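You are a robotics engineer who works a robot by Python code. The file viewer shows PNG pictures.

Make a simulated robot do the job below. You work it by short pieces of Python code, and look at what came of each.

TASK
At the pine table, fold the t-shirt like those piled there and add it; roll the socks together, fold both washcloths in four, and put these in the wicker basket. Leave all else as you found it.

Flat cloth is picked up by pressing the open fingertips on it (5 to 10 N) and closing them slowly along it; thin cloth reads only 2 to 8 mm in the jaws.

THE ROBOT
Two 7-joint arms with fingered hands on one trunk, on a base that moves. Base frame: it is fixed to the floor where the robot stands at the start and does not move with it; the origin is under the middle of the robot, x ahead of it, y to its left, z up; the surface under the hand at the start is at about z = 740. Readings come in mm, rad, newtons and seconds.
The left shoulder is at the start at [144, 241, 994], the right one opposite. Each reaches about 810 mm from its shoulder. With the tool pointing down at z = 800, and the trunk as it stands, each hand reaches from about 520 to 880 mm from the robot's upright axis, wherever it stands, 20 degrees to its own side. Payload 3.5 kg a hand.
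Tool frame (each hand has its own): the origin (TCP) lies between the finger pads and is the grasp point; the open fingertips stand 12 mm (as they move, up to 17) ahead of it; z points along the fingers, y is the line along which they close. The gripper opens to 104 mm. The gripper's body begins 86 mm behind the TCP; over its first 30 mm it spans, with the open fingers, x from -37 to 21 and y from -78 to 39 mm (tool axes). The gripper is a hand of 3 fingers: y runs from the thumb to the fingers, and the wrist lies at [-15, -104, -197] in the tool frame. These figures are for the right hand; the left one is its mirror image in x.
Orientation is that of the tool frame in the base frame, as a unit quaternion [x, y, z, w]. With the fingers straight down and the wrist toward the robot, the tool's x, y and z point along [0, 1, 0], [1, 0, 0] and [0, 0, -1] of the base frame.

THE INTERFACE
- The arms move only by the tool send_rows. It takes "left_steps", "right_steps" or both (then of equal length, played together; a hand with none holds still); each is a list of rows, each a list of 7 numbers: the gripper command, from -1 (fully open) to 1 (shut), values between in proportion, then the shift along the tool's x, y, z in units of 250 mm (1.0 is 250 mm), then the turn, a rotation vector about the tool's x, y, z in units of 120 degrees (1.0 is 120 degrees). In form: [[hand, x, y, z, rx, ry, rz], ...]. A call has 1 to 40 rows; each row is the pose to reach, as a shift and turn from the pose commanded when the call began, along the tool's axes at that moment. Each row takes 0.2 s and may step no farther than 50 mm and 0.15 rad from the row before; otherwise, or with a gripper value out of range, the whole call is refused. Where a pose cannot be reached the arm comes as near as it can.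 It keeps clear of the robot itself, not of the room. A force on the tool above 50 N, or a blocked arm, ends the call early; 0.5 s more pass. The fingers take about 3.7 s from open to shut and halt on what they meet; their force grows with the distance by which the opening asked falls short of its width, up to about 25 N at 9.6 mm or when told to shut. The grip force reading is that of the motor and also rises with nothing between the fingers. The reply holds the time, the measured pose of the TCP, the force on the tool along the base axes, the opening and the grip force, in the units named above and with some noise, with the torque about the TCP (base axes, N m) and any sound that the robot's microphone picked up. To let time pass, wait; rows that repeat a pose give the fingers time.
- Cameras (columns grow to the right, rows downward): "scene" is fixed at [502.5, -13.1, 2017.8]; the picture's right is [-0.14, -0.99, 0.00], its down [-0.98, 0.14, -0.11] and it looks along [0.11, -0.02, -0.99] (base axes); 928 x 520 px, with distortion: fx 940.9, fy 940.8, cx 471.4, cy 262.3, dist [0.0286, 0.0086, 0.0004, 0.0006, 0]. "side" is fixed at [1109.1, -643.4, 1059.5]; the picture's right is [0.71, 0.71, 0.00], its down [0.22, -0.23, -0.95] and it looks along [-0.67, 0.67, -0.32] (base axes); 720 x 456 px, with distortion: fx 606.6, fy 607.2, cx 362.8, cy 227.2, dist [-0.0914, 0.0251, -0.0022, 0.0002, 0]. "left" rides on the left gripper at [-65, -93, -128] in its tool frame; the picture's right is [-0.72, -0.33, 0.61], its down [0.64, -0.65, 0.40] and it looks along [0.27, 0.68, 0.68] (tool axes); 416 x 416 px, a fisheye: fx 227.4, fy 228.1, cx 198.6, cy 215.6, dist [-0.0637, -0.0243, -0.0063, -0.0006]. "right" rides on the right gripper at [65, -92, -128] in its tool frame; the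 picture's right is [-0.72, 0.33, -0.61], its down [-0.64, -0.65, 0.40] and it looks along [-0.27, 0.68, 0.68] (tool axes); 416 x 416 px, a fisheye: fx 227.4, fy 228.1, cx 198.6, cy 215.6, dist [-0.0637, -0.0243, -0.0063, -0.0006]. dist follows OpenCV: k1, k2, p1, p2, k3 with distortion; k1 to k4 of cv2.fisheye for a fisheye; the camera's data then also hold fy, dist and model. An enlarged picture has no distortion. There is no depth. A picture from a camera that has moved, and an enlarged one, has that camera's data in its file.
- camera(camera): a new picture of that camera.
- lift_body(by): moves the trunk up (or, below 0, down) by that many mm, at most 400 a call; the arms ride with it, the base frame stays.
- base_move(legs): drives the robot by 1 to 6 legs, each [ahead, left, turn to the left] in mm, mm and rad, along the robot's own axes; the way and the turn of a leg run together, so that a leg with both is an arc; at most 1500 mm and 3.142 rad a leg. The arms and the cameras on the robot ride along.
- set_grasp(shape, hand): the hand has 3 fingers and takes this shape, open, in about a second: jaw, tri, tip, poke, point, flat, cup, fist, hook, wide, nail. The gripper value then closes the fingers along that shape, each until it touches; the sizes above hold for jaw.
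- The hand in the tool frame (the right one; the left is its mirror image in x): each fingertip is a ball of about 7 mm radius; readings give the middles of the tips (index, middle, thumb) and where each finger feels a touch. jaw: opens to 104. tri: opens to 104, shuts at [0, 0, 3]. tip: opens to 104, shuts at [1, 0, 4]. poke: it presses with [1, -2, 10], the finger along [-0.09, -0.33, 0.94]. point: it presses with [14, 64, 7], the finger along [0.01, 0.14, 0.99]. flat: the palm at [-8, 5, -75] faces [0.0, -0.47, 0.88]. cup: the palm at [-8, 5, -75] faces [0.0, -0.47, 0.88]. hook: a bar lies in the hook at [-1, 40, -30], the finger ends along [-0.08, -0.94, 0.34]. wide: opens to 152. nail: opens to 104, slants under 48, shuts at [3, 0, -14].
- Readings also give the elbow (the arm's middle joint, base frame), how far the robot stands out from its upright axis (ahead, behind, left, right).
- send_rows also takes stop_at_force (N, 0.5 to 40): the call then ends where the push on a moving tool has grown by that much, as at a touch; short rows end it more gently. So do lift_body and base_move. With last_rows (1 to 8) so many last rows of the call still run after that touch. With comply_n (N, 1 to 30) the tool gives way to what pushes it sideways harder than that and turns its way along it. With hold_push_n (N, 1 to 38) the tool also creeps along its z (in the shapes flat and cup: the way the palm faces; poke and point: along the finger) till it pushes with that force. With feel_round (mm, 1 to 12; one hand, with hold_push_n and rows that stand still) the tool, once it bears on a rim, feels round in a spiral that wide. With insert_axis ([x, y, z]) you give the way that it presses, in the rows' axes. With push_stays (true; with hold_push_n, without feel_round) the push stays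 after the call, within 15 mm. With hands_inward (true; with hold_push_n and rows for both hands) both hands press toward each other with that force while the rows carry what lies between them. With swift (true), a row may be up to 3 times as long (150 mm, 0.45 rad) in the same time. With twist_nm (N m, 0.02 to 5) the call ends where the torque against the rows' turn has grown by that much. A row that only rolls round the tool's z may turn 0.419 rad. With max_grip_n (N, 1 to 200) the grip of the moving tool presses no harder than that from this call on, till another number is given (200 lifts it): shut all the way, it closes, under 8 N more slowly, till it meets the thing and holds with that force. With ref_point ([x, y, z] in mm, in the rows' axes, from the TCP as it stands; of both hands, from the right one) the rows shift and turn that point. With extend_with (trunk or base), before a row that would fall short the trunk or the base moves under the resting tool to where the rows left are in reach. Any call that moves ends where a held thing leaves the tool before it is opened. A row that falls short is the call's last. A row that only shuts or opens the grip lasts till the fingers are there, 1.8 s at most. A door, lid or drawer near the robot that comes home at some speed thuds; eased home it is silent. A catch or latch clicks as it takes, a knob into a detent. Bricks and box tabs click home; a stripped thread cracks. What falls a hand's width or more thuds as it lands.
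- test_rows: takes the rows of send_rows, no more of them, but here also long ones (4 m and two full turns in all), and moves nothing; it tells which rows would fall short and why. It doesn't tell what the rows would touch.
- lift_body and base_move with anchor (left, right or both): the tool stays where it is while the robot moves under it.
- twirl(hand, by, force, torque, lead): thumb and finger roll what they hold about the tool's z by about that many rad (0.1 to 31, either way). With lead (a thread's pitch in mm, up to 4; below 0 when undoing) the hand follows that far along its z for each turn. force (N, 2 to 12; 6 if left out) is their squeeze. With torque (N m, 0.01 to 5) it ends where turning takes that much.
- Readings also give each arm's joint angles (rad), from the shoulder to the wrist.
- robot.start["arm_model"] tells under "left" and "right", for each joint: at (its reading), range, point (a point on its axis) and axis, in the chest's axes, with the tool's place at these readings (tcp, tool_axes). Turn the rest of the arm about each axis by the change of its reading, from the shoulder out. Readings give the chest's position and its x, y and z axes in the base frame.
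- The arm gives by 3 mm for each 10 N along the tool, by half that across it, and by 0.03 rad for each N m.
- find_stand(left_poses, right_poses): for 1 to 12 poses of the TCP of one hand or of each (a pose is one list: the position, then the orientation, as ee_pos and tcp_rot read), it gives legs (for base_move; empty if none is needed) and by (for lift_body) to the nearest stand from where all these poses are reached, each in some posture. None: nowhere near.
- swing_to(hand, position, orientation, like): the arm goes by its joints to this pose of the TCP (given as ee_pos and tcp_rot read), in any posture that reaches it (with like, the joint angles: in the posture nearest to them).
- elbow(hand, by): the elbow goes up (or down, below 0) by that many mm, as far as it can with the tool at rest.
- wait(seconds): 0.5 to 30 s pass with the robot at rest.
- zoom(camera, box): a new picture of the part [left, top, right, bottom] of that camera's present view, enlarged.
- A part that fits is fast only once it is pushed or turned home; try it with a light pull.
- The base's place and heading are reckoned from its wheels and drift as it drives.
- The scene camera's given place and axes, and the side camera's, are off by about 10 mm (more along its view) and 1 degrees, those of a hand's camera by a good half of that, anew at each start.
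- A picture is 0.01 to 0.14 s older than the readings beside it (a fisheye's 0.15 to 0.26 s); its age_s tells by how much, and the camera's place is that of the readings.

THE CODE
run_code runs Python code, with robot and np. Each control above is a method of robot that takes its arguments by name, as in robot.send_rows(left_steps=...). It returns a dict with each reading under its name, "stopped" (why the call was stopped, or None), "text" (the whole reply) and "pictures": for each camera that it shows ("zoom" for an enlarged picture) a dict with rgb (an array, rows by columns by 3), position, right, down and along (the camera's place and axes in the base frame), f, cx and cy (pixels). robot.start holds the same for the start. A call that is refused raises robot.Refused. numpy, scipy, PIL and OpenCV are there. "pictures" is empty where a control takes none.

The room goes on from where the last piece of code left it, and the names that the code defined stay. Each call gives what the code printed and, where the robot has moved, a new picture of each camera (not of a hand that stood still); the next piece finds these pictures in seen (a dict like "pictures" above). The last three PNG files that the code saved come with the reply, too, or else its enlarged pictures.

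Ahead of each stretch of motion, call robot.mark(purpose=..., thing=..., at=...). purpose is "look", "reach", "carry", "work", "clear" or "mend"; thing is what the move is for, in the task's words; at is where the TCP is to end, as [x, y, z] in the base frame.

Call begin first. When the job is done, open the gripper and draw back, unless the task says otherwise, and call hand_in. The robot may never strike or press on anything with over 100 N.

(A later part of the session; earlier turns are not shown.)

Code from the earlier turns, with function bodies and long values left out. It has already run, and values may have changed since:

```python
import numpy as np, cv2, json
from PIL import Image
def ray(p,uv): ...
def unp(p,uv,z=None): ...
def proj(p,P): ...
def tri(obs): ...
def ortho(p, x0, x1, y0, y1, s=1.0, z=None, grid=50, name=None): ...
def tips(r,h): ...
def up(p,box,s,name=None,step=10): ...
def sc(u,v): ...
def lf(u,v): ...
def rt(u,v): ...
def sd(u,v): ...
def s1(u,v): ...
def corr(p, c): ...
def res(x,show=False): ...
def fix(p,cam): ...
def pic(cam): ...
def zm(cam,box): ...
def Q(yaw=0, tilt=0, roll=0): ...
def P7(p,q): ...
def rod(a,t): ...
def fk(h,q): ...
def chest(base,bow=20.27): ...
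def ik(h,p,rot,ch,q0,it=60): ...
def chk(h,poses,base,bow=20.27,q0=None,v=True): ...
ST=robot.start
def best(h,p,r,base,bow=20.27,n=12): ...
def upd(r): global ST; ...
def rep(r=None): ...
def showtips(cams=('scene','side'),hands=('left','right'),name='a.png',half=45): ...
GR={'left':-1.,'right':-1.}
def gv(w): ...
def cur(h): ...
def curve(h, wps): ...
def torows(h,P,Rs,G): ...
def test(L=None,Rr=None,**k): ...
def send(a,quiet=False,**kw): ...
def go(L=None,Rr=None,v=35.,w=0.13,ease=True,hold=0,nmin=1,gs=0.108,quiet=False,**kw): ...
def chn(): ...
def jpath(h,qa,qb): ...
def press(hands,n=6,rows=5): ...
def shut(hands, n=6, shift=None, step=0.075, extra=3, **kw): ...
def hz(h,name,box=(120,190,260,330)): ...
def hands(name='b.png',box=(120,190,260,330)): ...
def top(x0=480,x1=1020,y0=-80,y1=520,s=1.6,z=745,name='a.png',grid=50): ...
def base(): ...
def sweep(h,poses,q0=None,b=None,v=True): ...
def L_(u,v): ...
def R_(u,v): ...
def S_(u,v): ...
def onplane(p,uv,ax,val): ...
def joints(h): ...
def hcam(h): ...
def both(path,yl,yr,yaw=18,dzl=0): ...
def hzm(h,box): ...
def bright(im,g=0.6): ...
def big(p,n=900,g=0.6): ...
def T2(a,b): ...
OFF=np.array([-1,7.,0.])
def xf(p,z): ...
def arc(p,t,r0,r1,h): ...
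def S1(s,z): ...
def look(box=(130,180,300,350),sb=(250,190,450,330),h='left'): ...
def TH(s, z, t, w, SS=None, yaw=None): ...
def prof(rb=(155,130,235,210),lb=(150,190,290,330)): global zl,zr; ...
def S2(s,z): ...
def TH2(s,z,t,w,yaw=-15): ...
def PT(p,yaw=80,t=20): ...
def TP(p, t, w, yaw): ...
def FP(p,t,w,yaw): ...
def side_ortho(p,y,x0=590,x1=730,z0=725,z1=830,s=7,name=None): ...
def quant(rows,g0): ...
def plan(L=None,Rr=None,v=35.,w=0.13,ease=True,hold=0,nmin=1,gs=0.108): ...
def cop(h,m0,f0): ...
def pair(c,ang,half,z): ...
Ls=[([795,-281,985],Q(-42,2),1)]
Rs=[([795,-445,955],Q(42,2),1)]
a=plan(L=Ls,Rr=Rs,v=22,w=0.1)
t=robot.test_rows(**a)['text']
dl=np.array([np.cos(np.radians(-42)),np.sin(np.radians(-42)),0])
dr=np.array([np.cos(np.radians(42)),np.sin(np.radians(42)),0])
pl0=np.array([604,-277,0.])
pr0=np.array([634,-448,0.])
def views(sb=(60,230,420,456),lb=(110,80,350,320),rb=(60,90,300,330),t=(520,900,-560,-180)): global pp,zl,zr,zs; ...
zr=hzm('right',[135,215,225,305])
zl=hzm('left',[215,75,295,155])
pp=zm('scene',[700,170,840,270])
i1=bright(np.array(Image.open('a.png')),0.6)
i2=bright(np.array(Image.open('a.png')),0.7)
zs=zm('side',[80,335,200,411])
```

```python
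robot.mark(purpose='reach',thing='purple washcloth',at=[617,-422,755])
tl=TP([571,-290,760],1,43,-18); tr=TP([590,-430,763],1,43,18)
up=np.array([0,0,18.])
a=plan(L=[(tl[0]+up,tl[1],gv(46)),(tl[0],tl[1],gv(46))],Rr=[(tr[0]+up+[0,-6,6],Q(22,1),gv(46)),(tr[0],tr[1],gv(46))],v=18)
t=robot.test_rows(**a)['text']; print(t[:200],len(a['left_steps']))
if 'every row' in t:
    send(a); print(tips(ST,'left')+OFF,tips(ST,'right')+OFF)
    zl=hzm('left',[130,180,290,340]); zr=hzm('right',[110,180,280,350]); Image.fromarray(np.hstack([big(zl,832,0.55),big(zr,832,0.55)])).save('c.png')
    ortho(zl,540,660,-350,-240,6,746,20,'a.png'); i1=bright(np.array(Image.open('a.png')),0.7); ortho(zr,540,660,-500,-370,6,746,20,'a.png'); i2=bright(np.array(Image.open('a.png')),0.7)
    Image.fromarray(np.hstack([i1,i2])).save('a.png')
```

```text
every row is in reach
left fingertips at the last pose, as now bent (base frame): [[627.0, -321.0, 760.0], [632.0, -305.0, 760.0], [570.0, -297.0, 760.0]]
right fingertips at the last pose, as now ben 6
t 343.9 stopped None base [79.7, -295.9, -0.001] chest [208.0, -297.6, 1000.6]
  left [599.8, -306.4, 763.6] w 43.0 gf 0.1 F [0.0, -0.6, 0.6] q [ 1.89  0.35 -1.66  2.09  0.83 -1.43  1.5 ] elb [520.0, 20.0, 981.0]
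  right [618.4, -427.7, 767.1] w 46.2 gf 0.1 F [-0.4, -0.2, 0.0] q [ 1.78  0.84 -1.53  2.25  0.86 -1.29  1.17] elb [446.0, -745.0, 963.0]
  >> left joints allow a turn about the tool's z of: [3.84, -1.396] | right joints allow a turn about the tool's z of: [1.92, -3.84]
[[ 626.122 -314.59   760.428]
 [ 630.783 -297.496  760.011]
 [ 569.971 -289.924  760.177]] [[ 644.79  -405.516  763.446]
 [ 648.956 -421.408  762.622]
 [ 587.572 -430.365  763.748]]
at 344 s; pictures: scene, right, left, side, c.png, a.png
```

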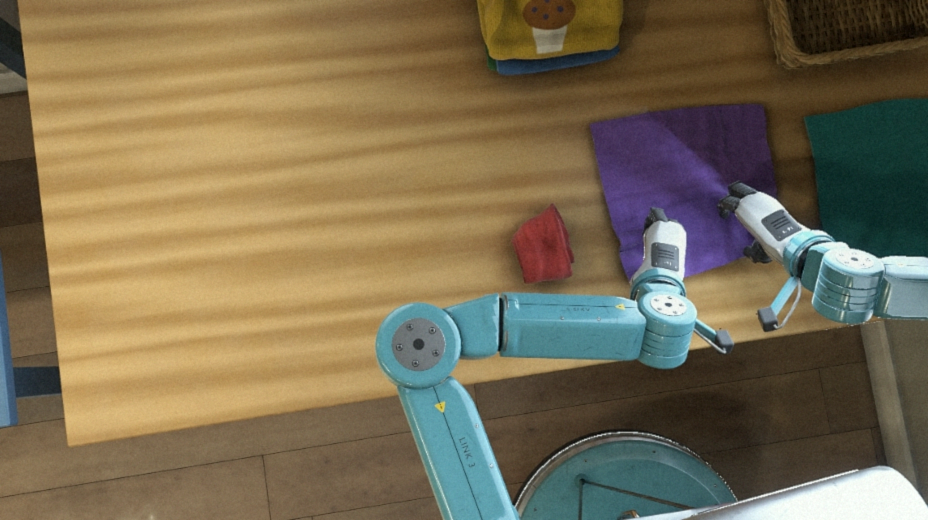

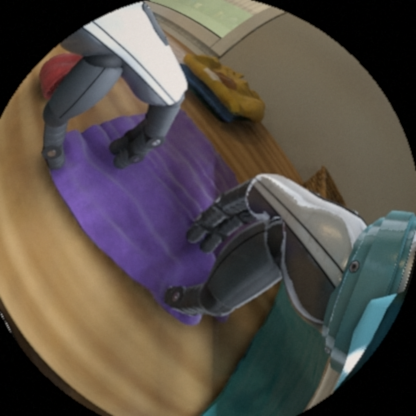

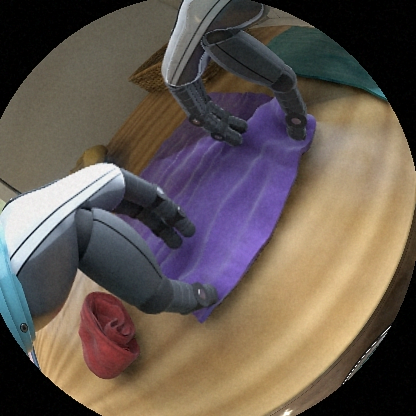

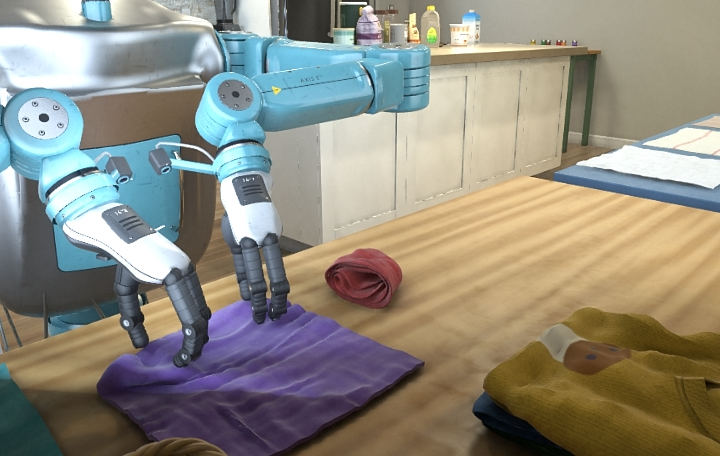

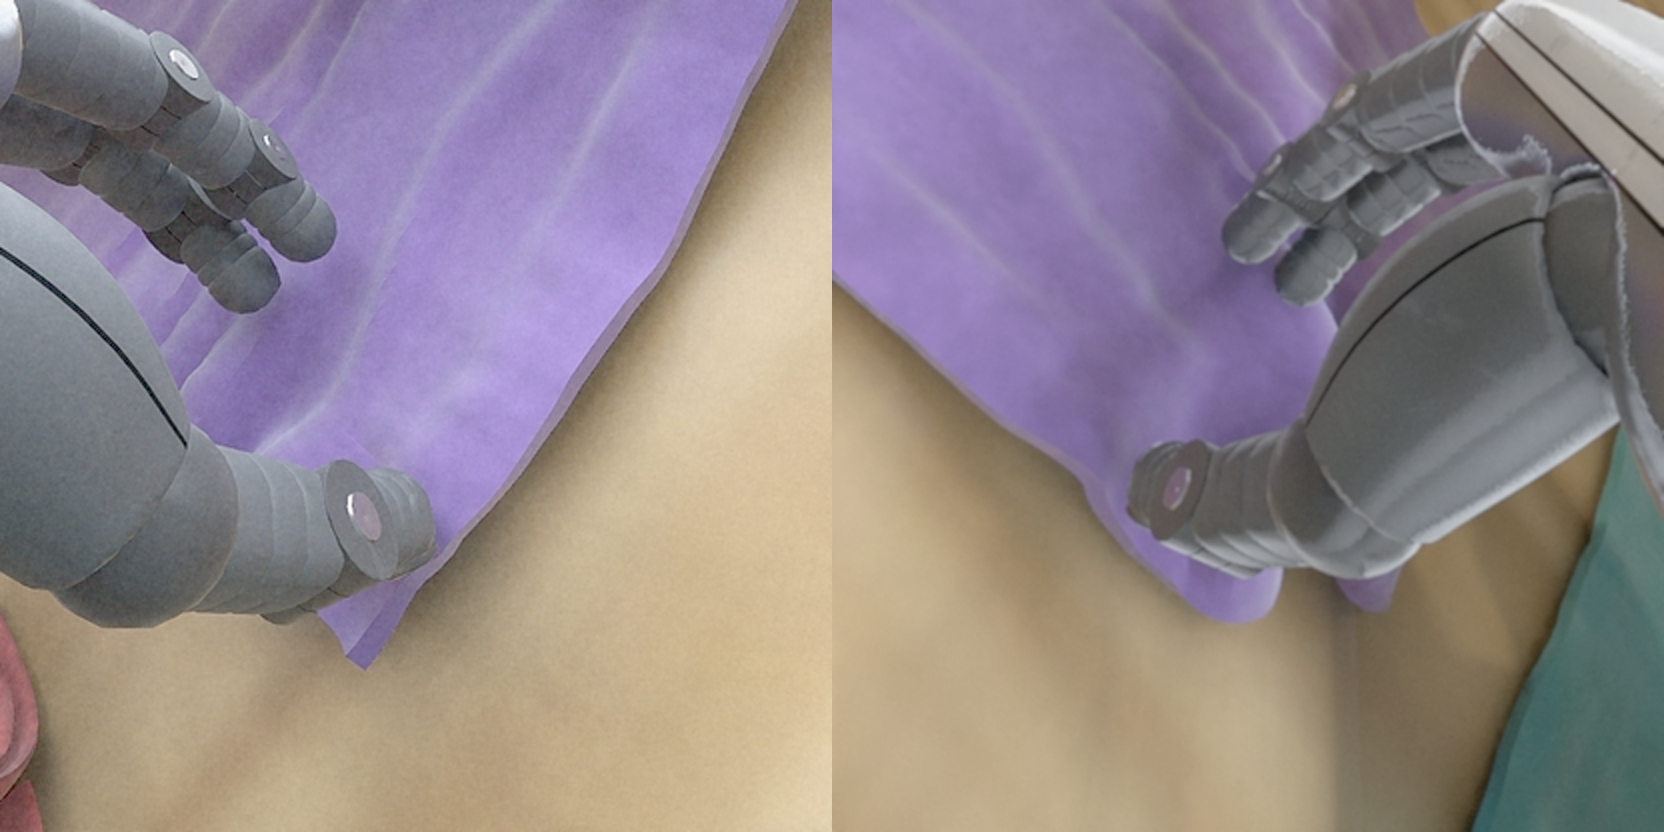

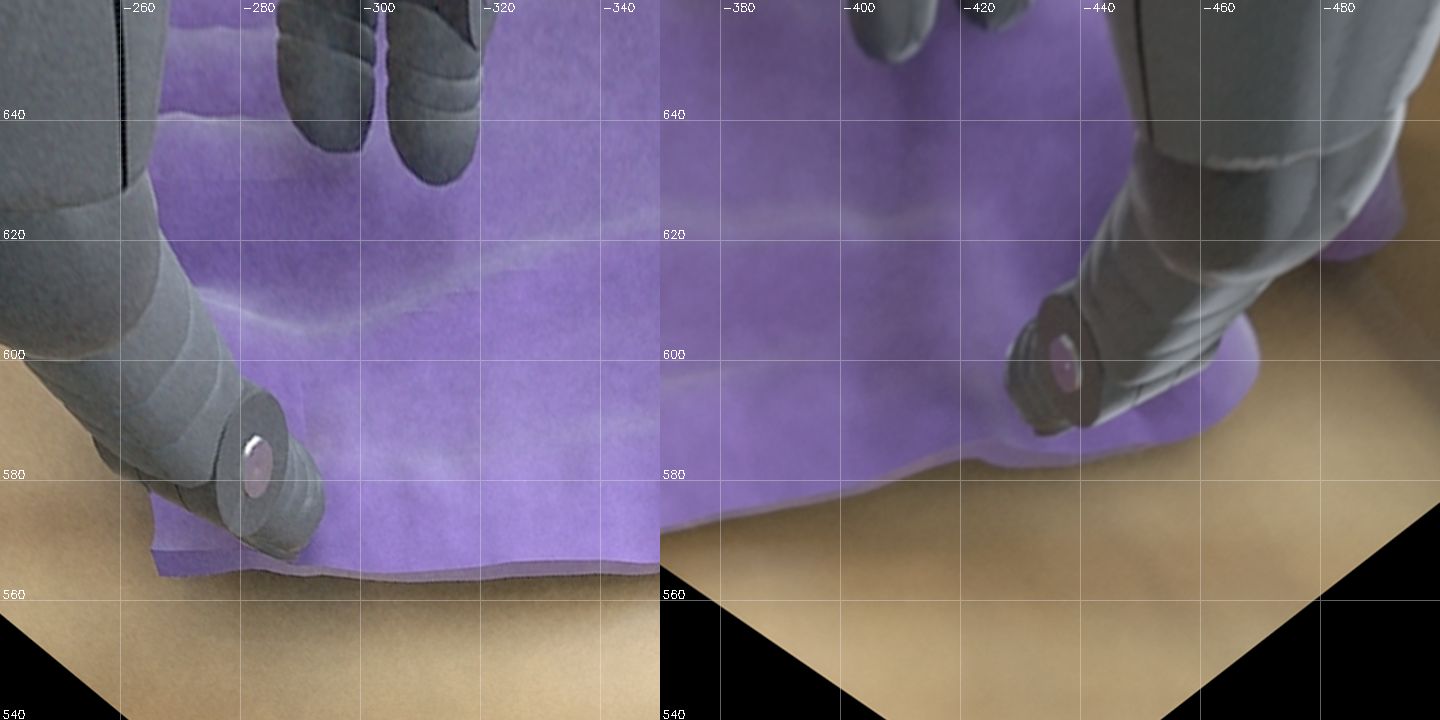

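```python
m0={h:np.array(ST[h+'_moment']) for h in('left','right')}; f0={h:np.array(ST[h+'_wrist_force']) for h in('left','right')}
pl,_=cur('left'); pr,_=cur('right')
go(L=[([pl[0]+2,pl[1],756],Q(-18,1),GR['left'])],Rr=[([pr[0]+2,pr[1],757],Q(18,2),GR['right'])],v=10,quiet=True)
press(['left','right'],n=7)
print([cop(h,m0[h],f0[h]) for h in('left','right')]); print(tips(ST,'left')+OFF,tips(ST,'right')+OFF)
shut(['left','right'],n=7,shift={'left':-15,'right':-17},extra=4,step=0.07,max_grip_n=12)
print(tips(ST,'left')+OFF,tips(ST,'right')+OFF)
views(lb=(110,110,350,350),rb=(60,110,300,350))
```

```text
t 346.1 stopped None base [79.7, -295.9, -0.001] chest [207.1, -297.5, 1000.9]
  left [601.7, -306.5, 753.6] w 46.2 gf 0.0 F [-0.6, 0.4, 9.3] q [ 1.87  0.35 -1.67  2.07  0.8  -1.41  1.5 ] elb [520.0, 19.0, 974.0]
  right [620.6, -427.6, 754.8] w 46.2 gf 0.1 F [-1.4, -0.3, 6.9] q [ 1.74  0.84 -1.54  2.24  0.79 -1.27  1.19] elb [444.0, -745.1, 955.0]
  >> left joints allow a turn about the tool's z of: [3.84, -1.92] | right joints allow a turn about the tool's z of: [1.92, -3.84]
[(-11.2, array([-0.6,  1. ,  8.7])), (-19.9, array([-1. , -0.1,  6.9]))]
[[ 628.03  -314.691  750.511]
 [ 632.693 -297.598  750.1  ]
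 [ 571.881 -290.026  750.093]] [[ 647.204 -405.671  751.761]
 [ 651.227 -421.599  750.92 ]
 [ 589.746 -429.944  750.822]]
t 349.7 stopped None base [79.7, -295.9, -0.001] chest [207.4, -297.5, 1000.7]
  left [588.2, -304.4, 753.3] w 13.0 gf 12.3 F [3.7, -7.3, 6.6] q [ 1.86  0.36 -1.67  2.13  0.78 -1.44  1.54] elb [519.0, 22.0, 971.0]
  right [605.5, -430.1, 753.0] w 10.5 gf 12.3 F [1.4, 6.4, 8.2] q [ 1.72  0.88 -1.54  2.31  0.75 -1.28  1.21] elb [437.0, -752.0, 952.0]
  >> left joints allow a turn about the tool's z of: [4.014, -1.745] | right joints allow a turn about the tool's z of: [1.745, -4.014]
[[ 595.919 -308.678  750.375]
 [ 604.272 -291.527  749.643]
 [ 580.012 -296.639  752.109]] [[ 614.257 -414.399  749.048]
 [ 618.512 -429.849  751.07 ]
 [ 599.061 -423.731  752.062]]
at 350 s; pictures: scene, right, left, side, a.png, b.png, c.png
```

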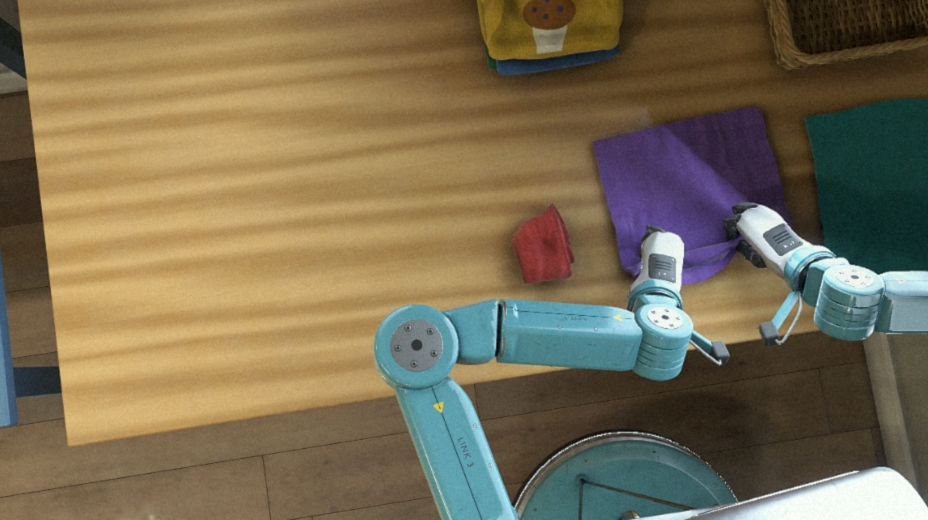

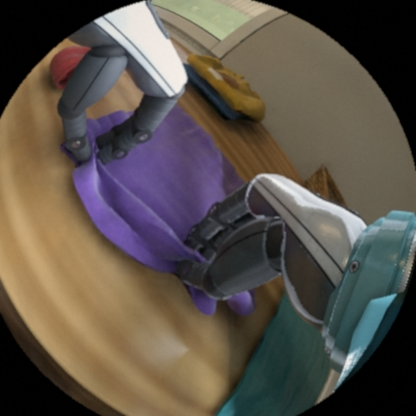

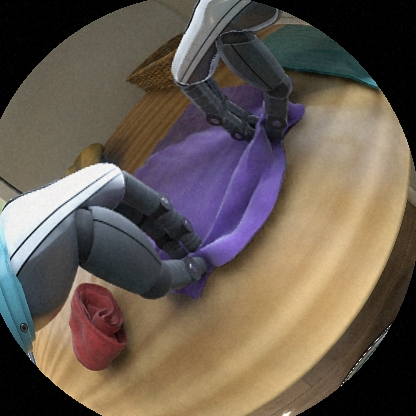

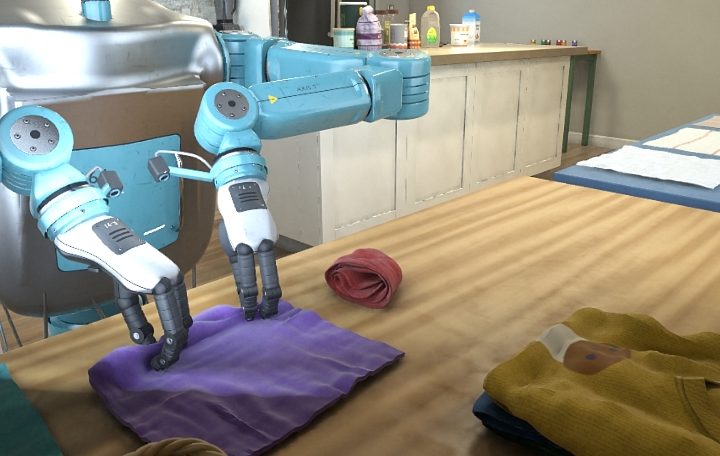

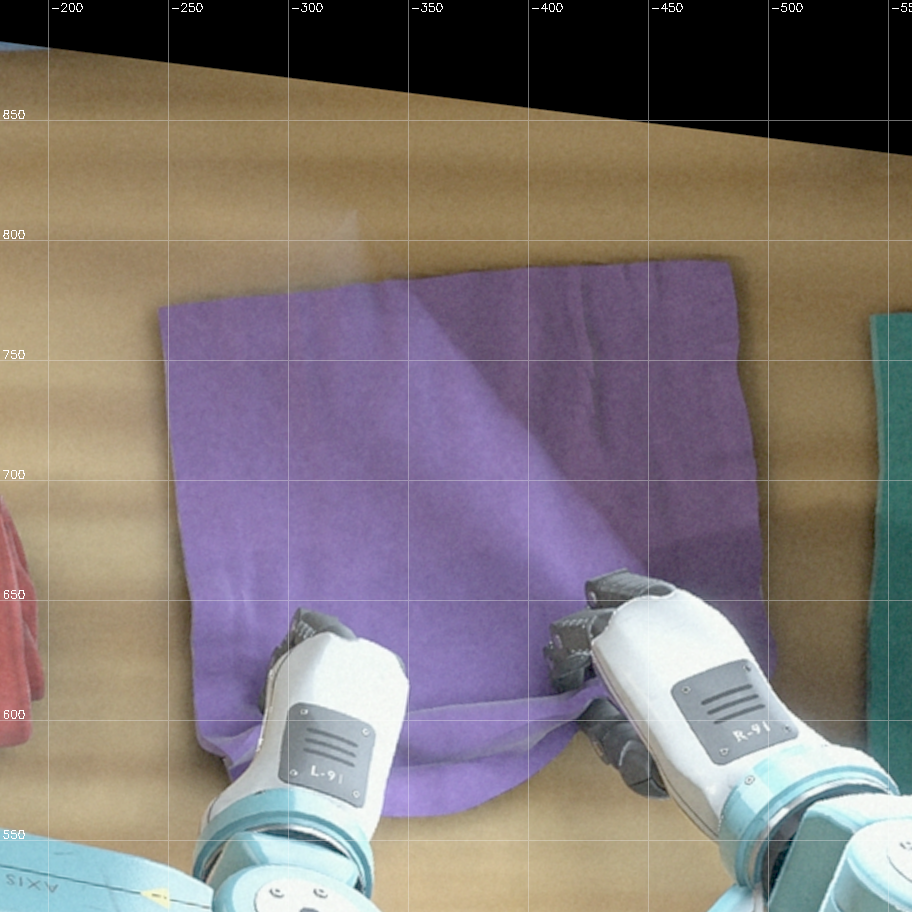

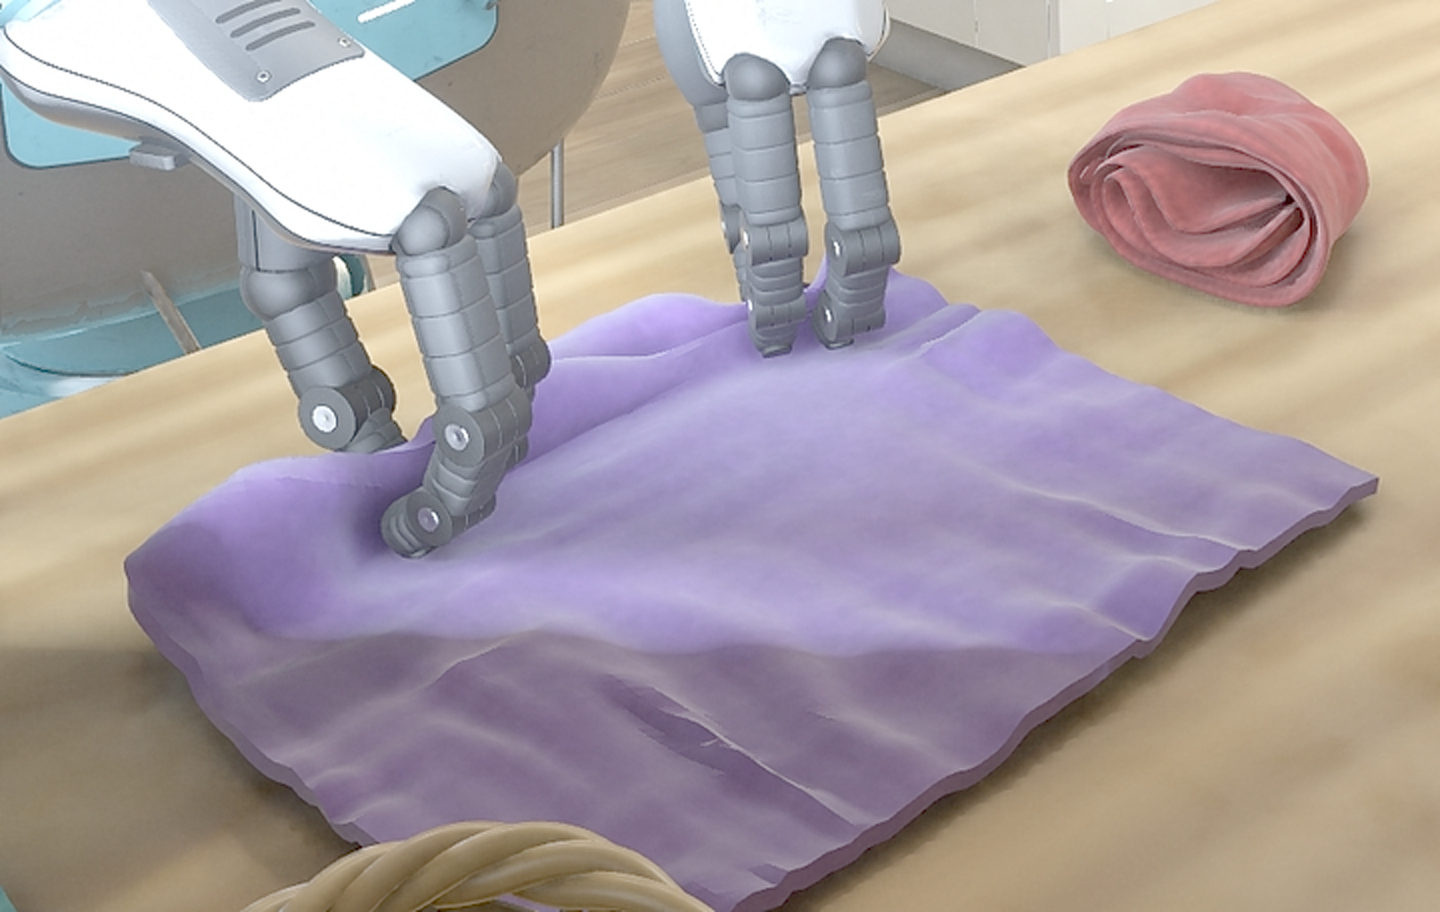

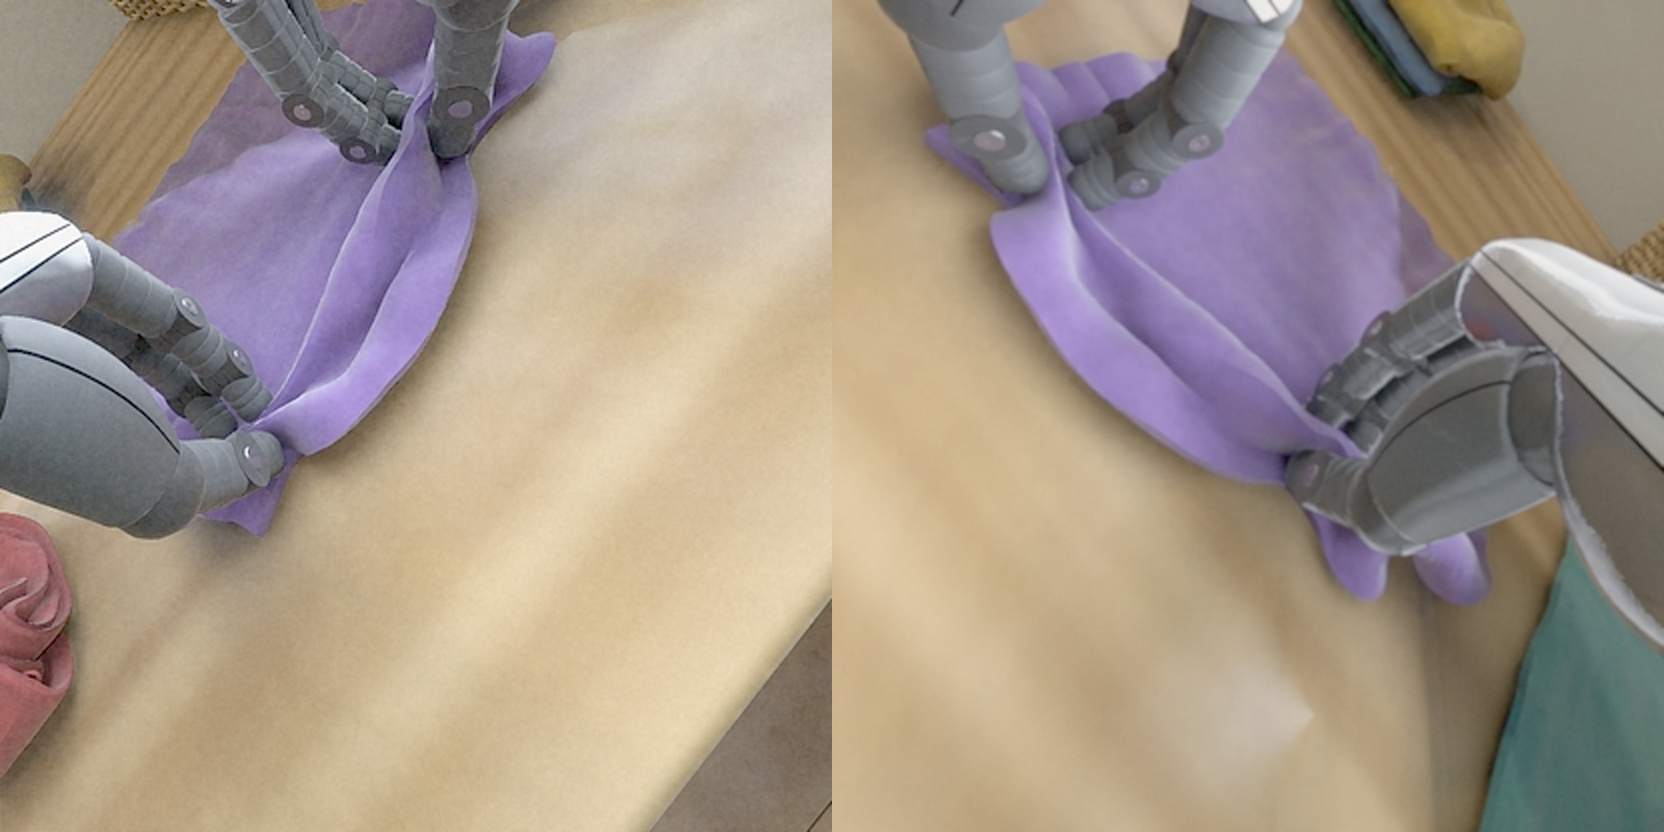

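```python
robot.mark(purpose='work',thing='purple washcloth',at=[722,-406,764])
Ls=[([589,-299,775],Q(-18,0),1),([612,-296,805],Q(-17,-5),1),([655,-292,825],Q(-15,-13),1)]
Rs=[([605,-420,775],Q(18,0),1),([627,-416,805],Q(19,-5),1),([668,-412,825],Q(21,-13),1)]
a=plan(L=Ls,Rr=Rs,v=16,w=0.1)
t=robot.test_rows(**a)['text']; print(t[:100],len(a['left_steps']))
if 'every row' in t:
    send(a,max_grip_n=14); print(tips(ST,'left')+OFF,tips(ST,'right')+OFF)
    views(lb=(110,110,350,350),rb=(60,130,320,390))
```

```text
every row is in reach
left fingertips at the last pose, as now bent (base frame): [[665.0, -306.0, 8 9
t 351.9 stopped None base [79.7, -295.9, -0.001] chest [207.7, -297.6, 1001.3]
  left [656.8, -296.9, 820.7] w 8.4 gf 14.0 F [-0.2, -3.6, 0.1] q [ 1.98  0.28 -1.5   1.65  1.26 -1.47  1.12] elb [524.0, -2.0, 1014.0]
  right [668.7, -421.5, 819.9] w 8.8 gf 13.9 F [-1.0, 2.2, 0.2] q [ 1.92  0.64 -1.42  1.8   1.3  -1.43  0.8 ] elb [485.0, -695.0, 996.0]
  >> left joints allow a turn about the tool's z of: [1.92, -0.698] | right joints allow a turn about the tool's z of: [1.047, -1.92]
[[ 663.811 -298.968  814.685]
 [ 666.61  -281.191  814.193]
 [ 647.35  -288.274  820.501]] [[ 674.681 -405.641  814.574]
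 [ 679.556 -422.178  814.846]
 [ 660.339 -415.95   820.747]]
at 352 s; pictures: scene, right, left, side, a.png, b.png, c.png
```

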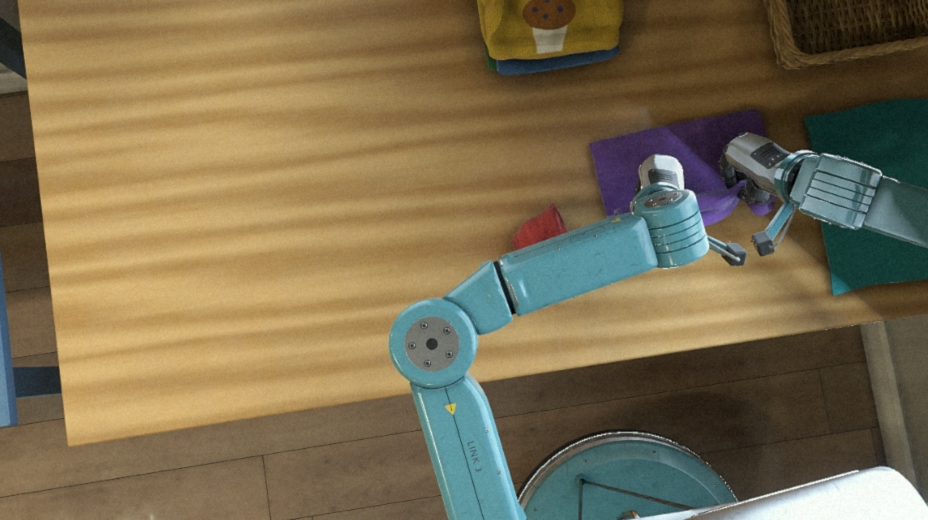

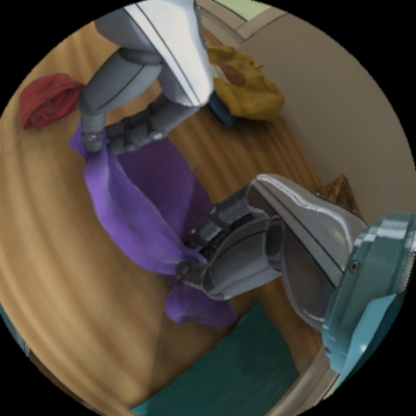

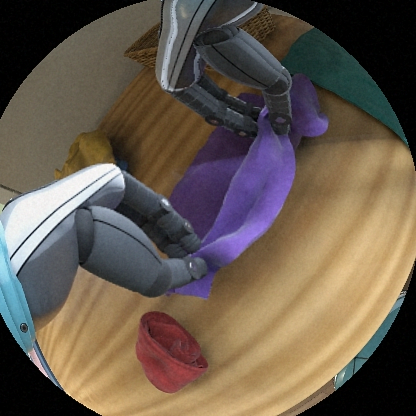

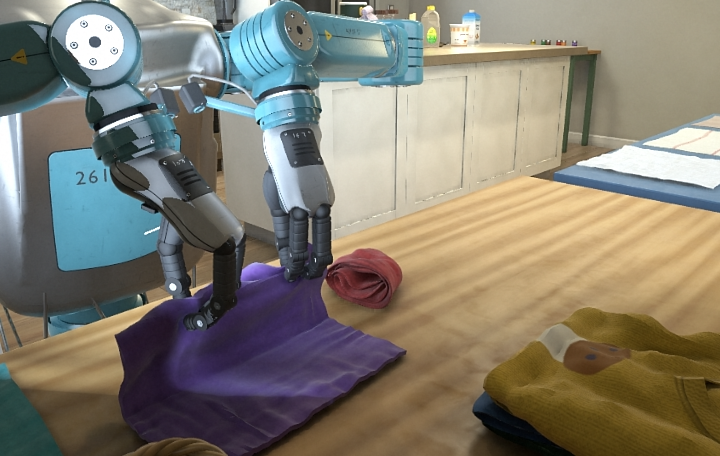

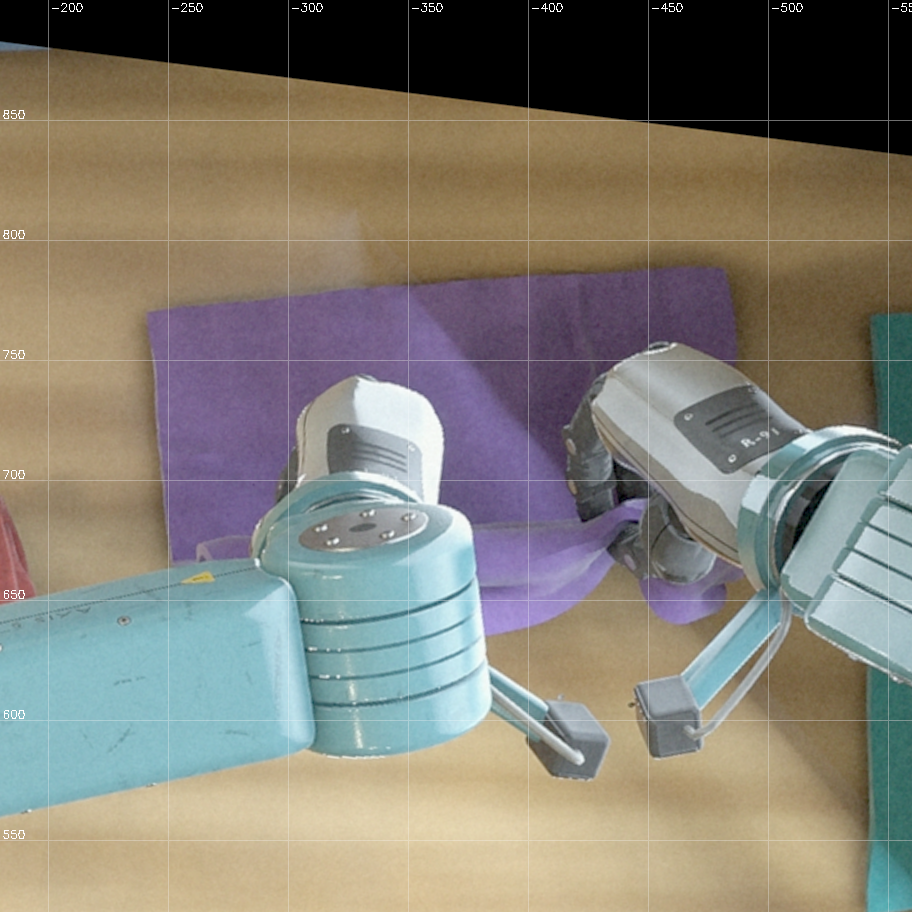

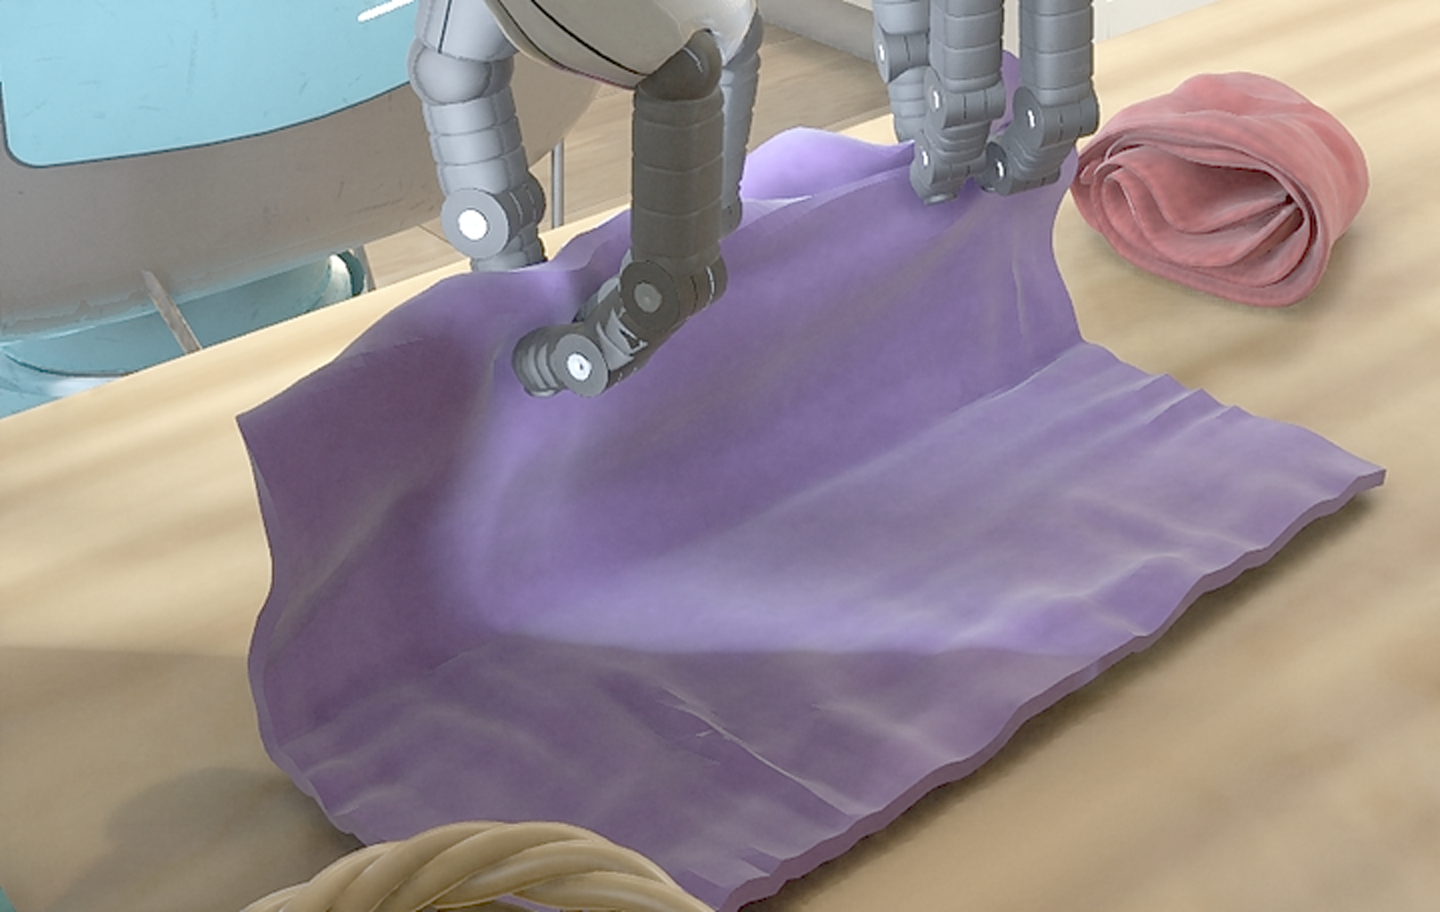

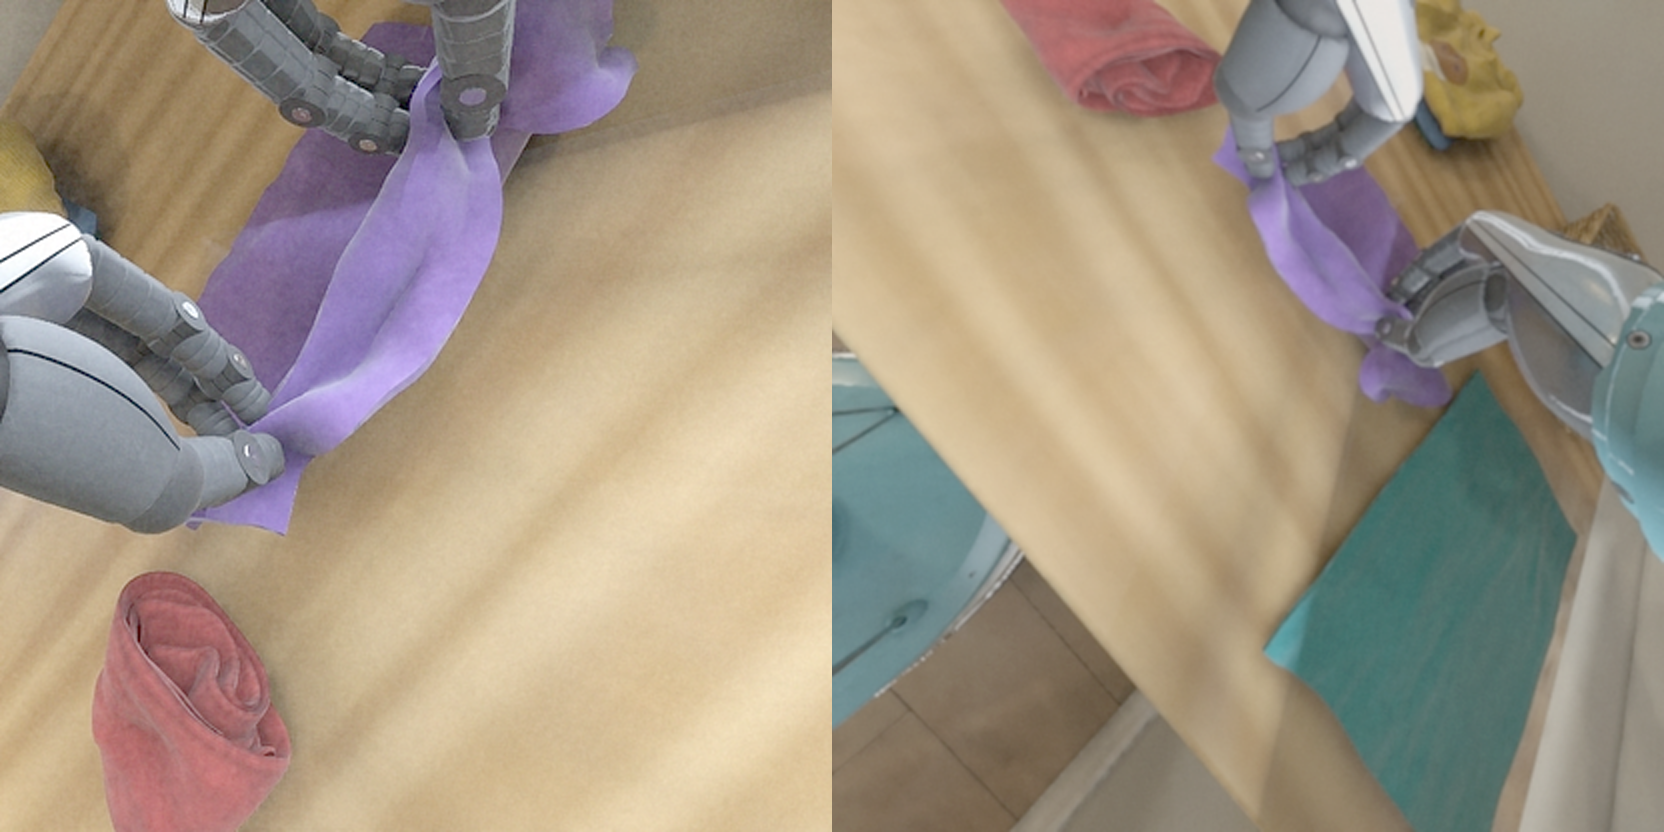

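```python
Ls=[([690,-286,803],Q(-13,-26,-7),1),([708,-283,778],Q(-10,-35,-11),1),([712,-282,766],Q(-10,-37,-11),1)]
Rs=[([701,-407,803],Q(20,-26,7),1),([719,-404,778],Q(19,-35,11),1),([723,-403,766],Q(19,-37,11),1)]
a=plan(L=Ls,Rr=Rs,v=14,w=0.09)
t=robot.test_rows(**a)['text']; print(t[:400],len(a['left_steps']))
if 'every row' in t:
    send(a); print(tips(ST,'left')+OFF,tips(ST,'right')+OFF)
    views(lb=(110,110,350,350),rb=(60,130,320,390))
```

```text
every row is in reach
left fingertips at the last pose, as now bent (base frame): [[718.0, -297.0, 758.0], [719.0, -281.0, 755.0], [705.0, -288.0, 769.0]]
right fingertips at the last pose, as now bent (base frame): [[728.0, -401.0, 758.0], [732.0, -417.0, 756.0], [718.0, -412.0, 769.0]] 8
t 353.9 stopped None base [79.7, -295.9, -0.001] chest [207.8, -297.5, 1000.8]
  left [712.3, -288.4, 765.7] w 6.9 gf 14.0 F [-1.5, -1.3, 1.2] q [ 1.84  0.03 -1.41  0.77  1.56 -1.51  0.55] elb [529.0, -76.0, 972.0]
  right [723.5, -409.8, 765.7] w 8.6 gf 13.8 F [-0.1, -0.6, 0.8] q [ 1.84  0.23 -1.42  0.81  1.61 -1.56  0.24] elb [525.0, -580.0, 973.0]
  >> left joints allow a turn about the tool's z of: [0.698, -0.524] | right joints allow a turn about the tool's z of: [1.047, -0.349]
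[[ 715.28  -289.704  758.957]
 [ 718.804 -272.901  756.604]
 [ 702.658 -281.4    769.529]] [[ 726.575 -393.092  758.437]
 [ 731.033 -409.948  755.643]
 [ 716.241 -404.475  769.577]]
at 354 s; pictures: scene, right, left, side, a.png, b.png, c.png
```

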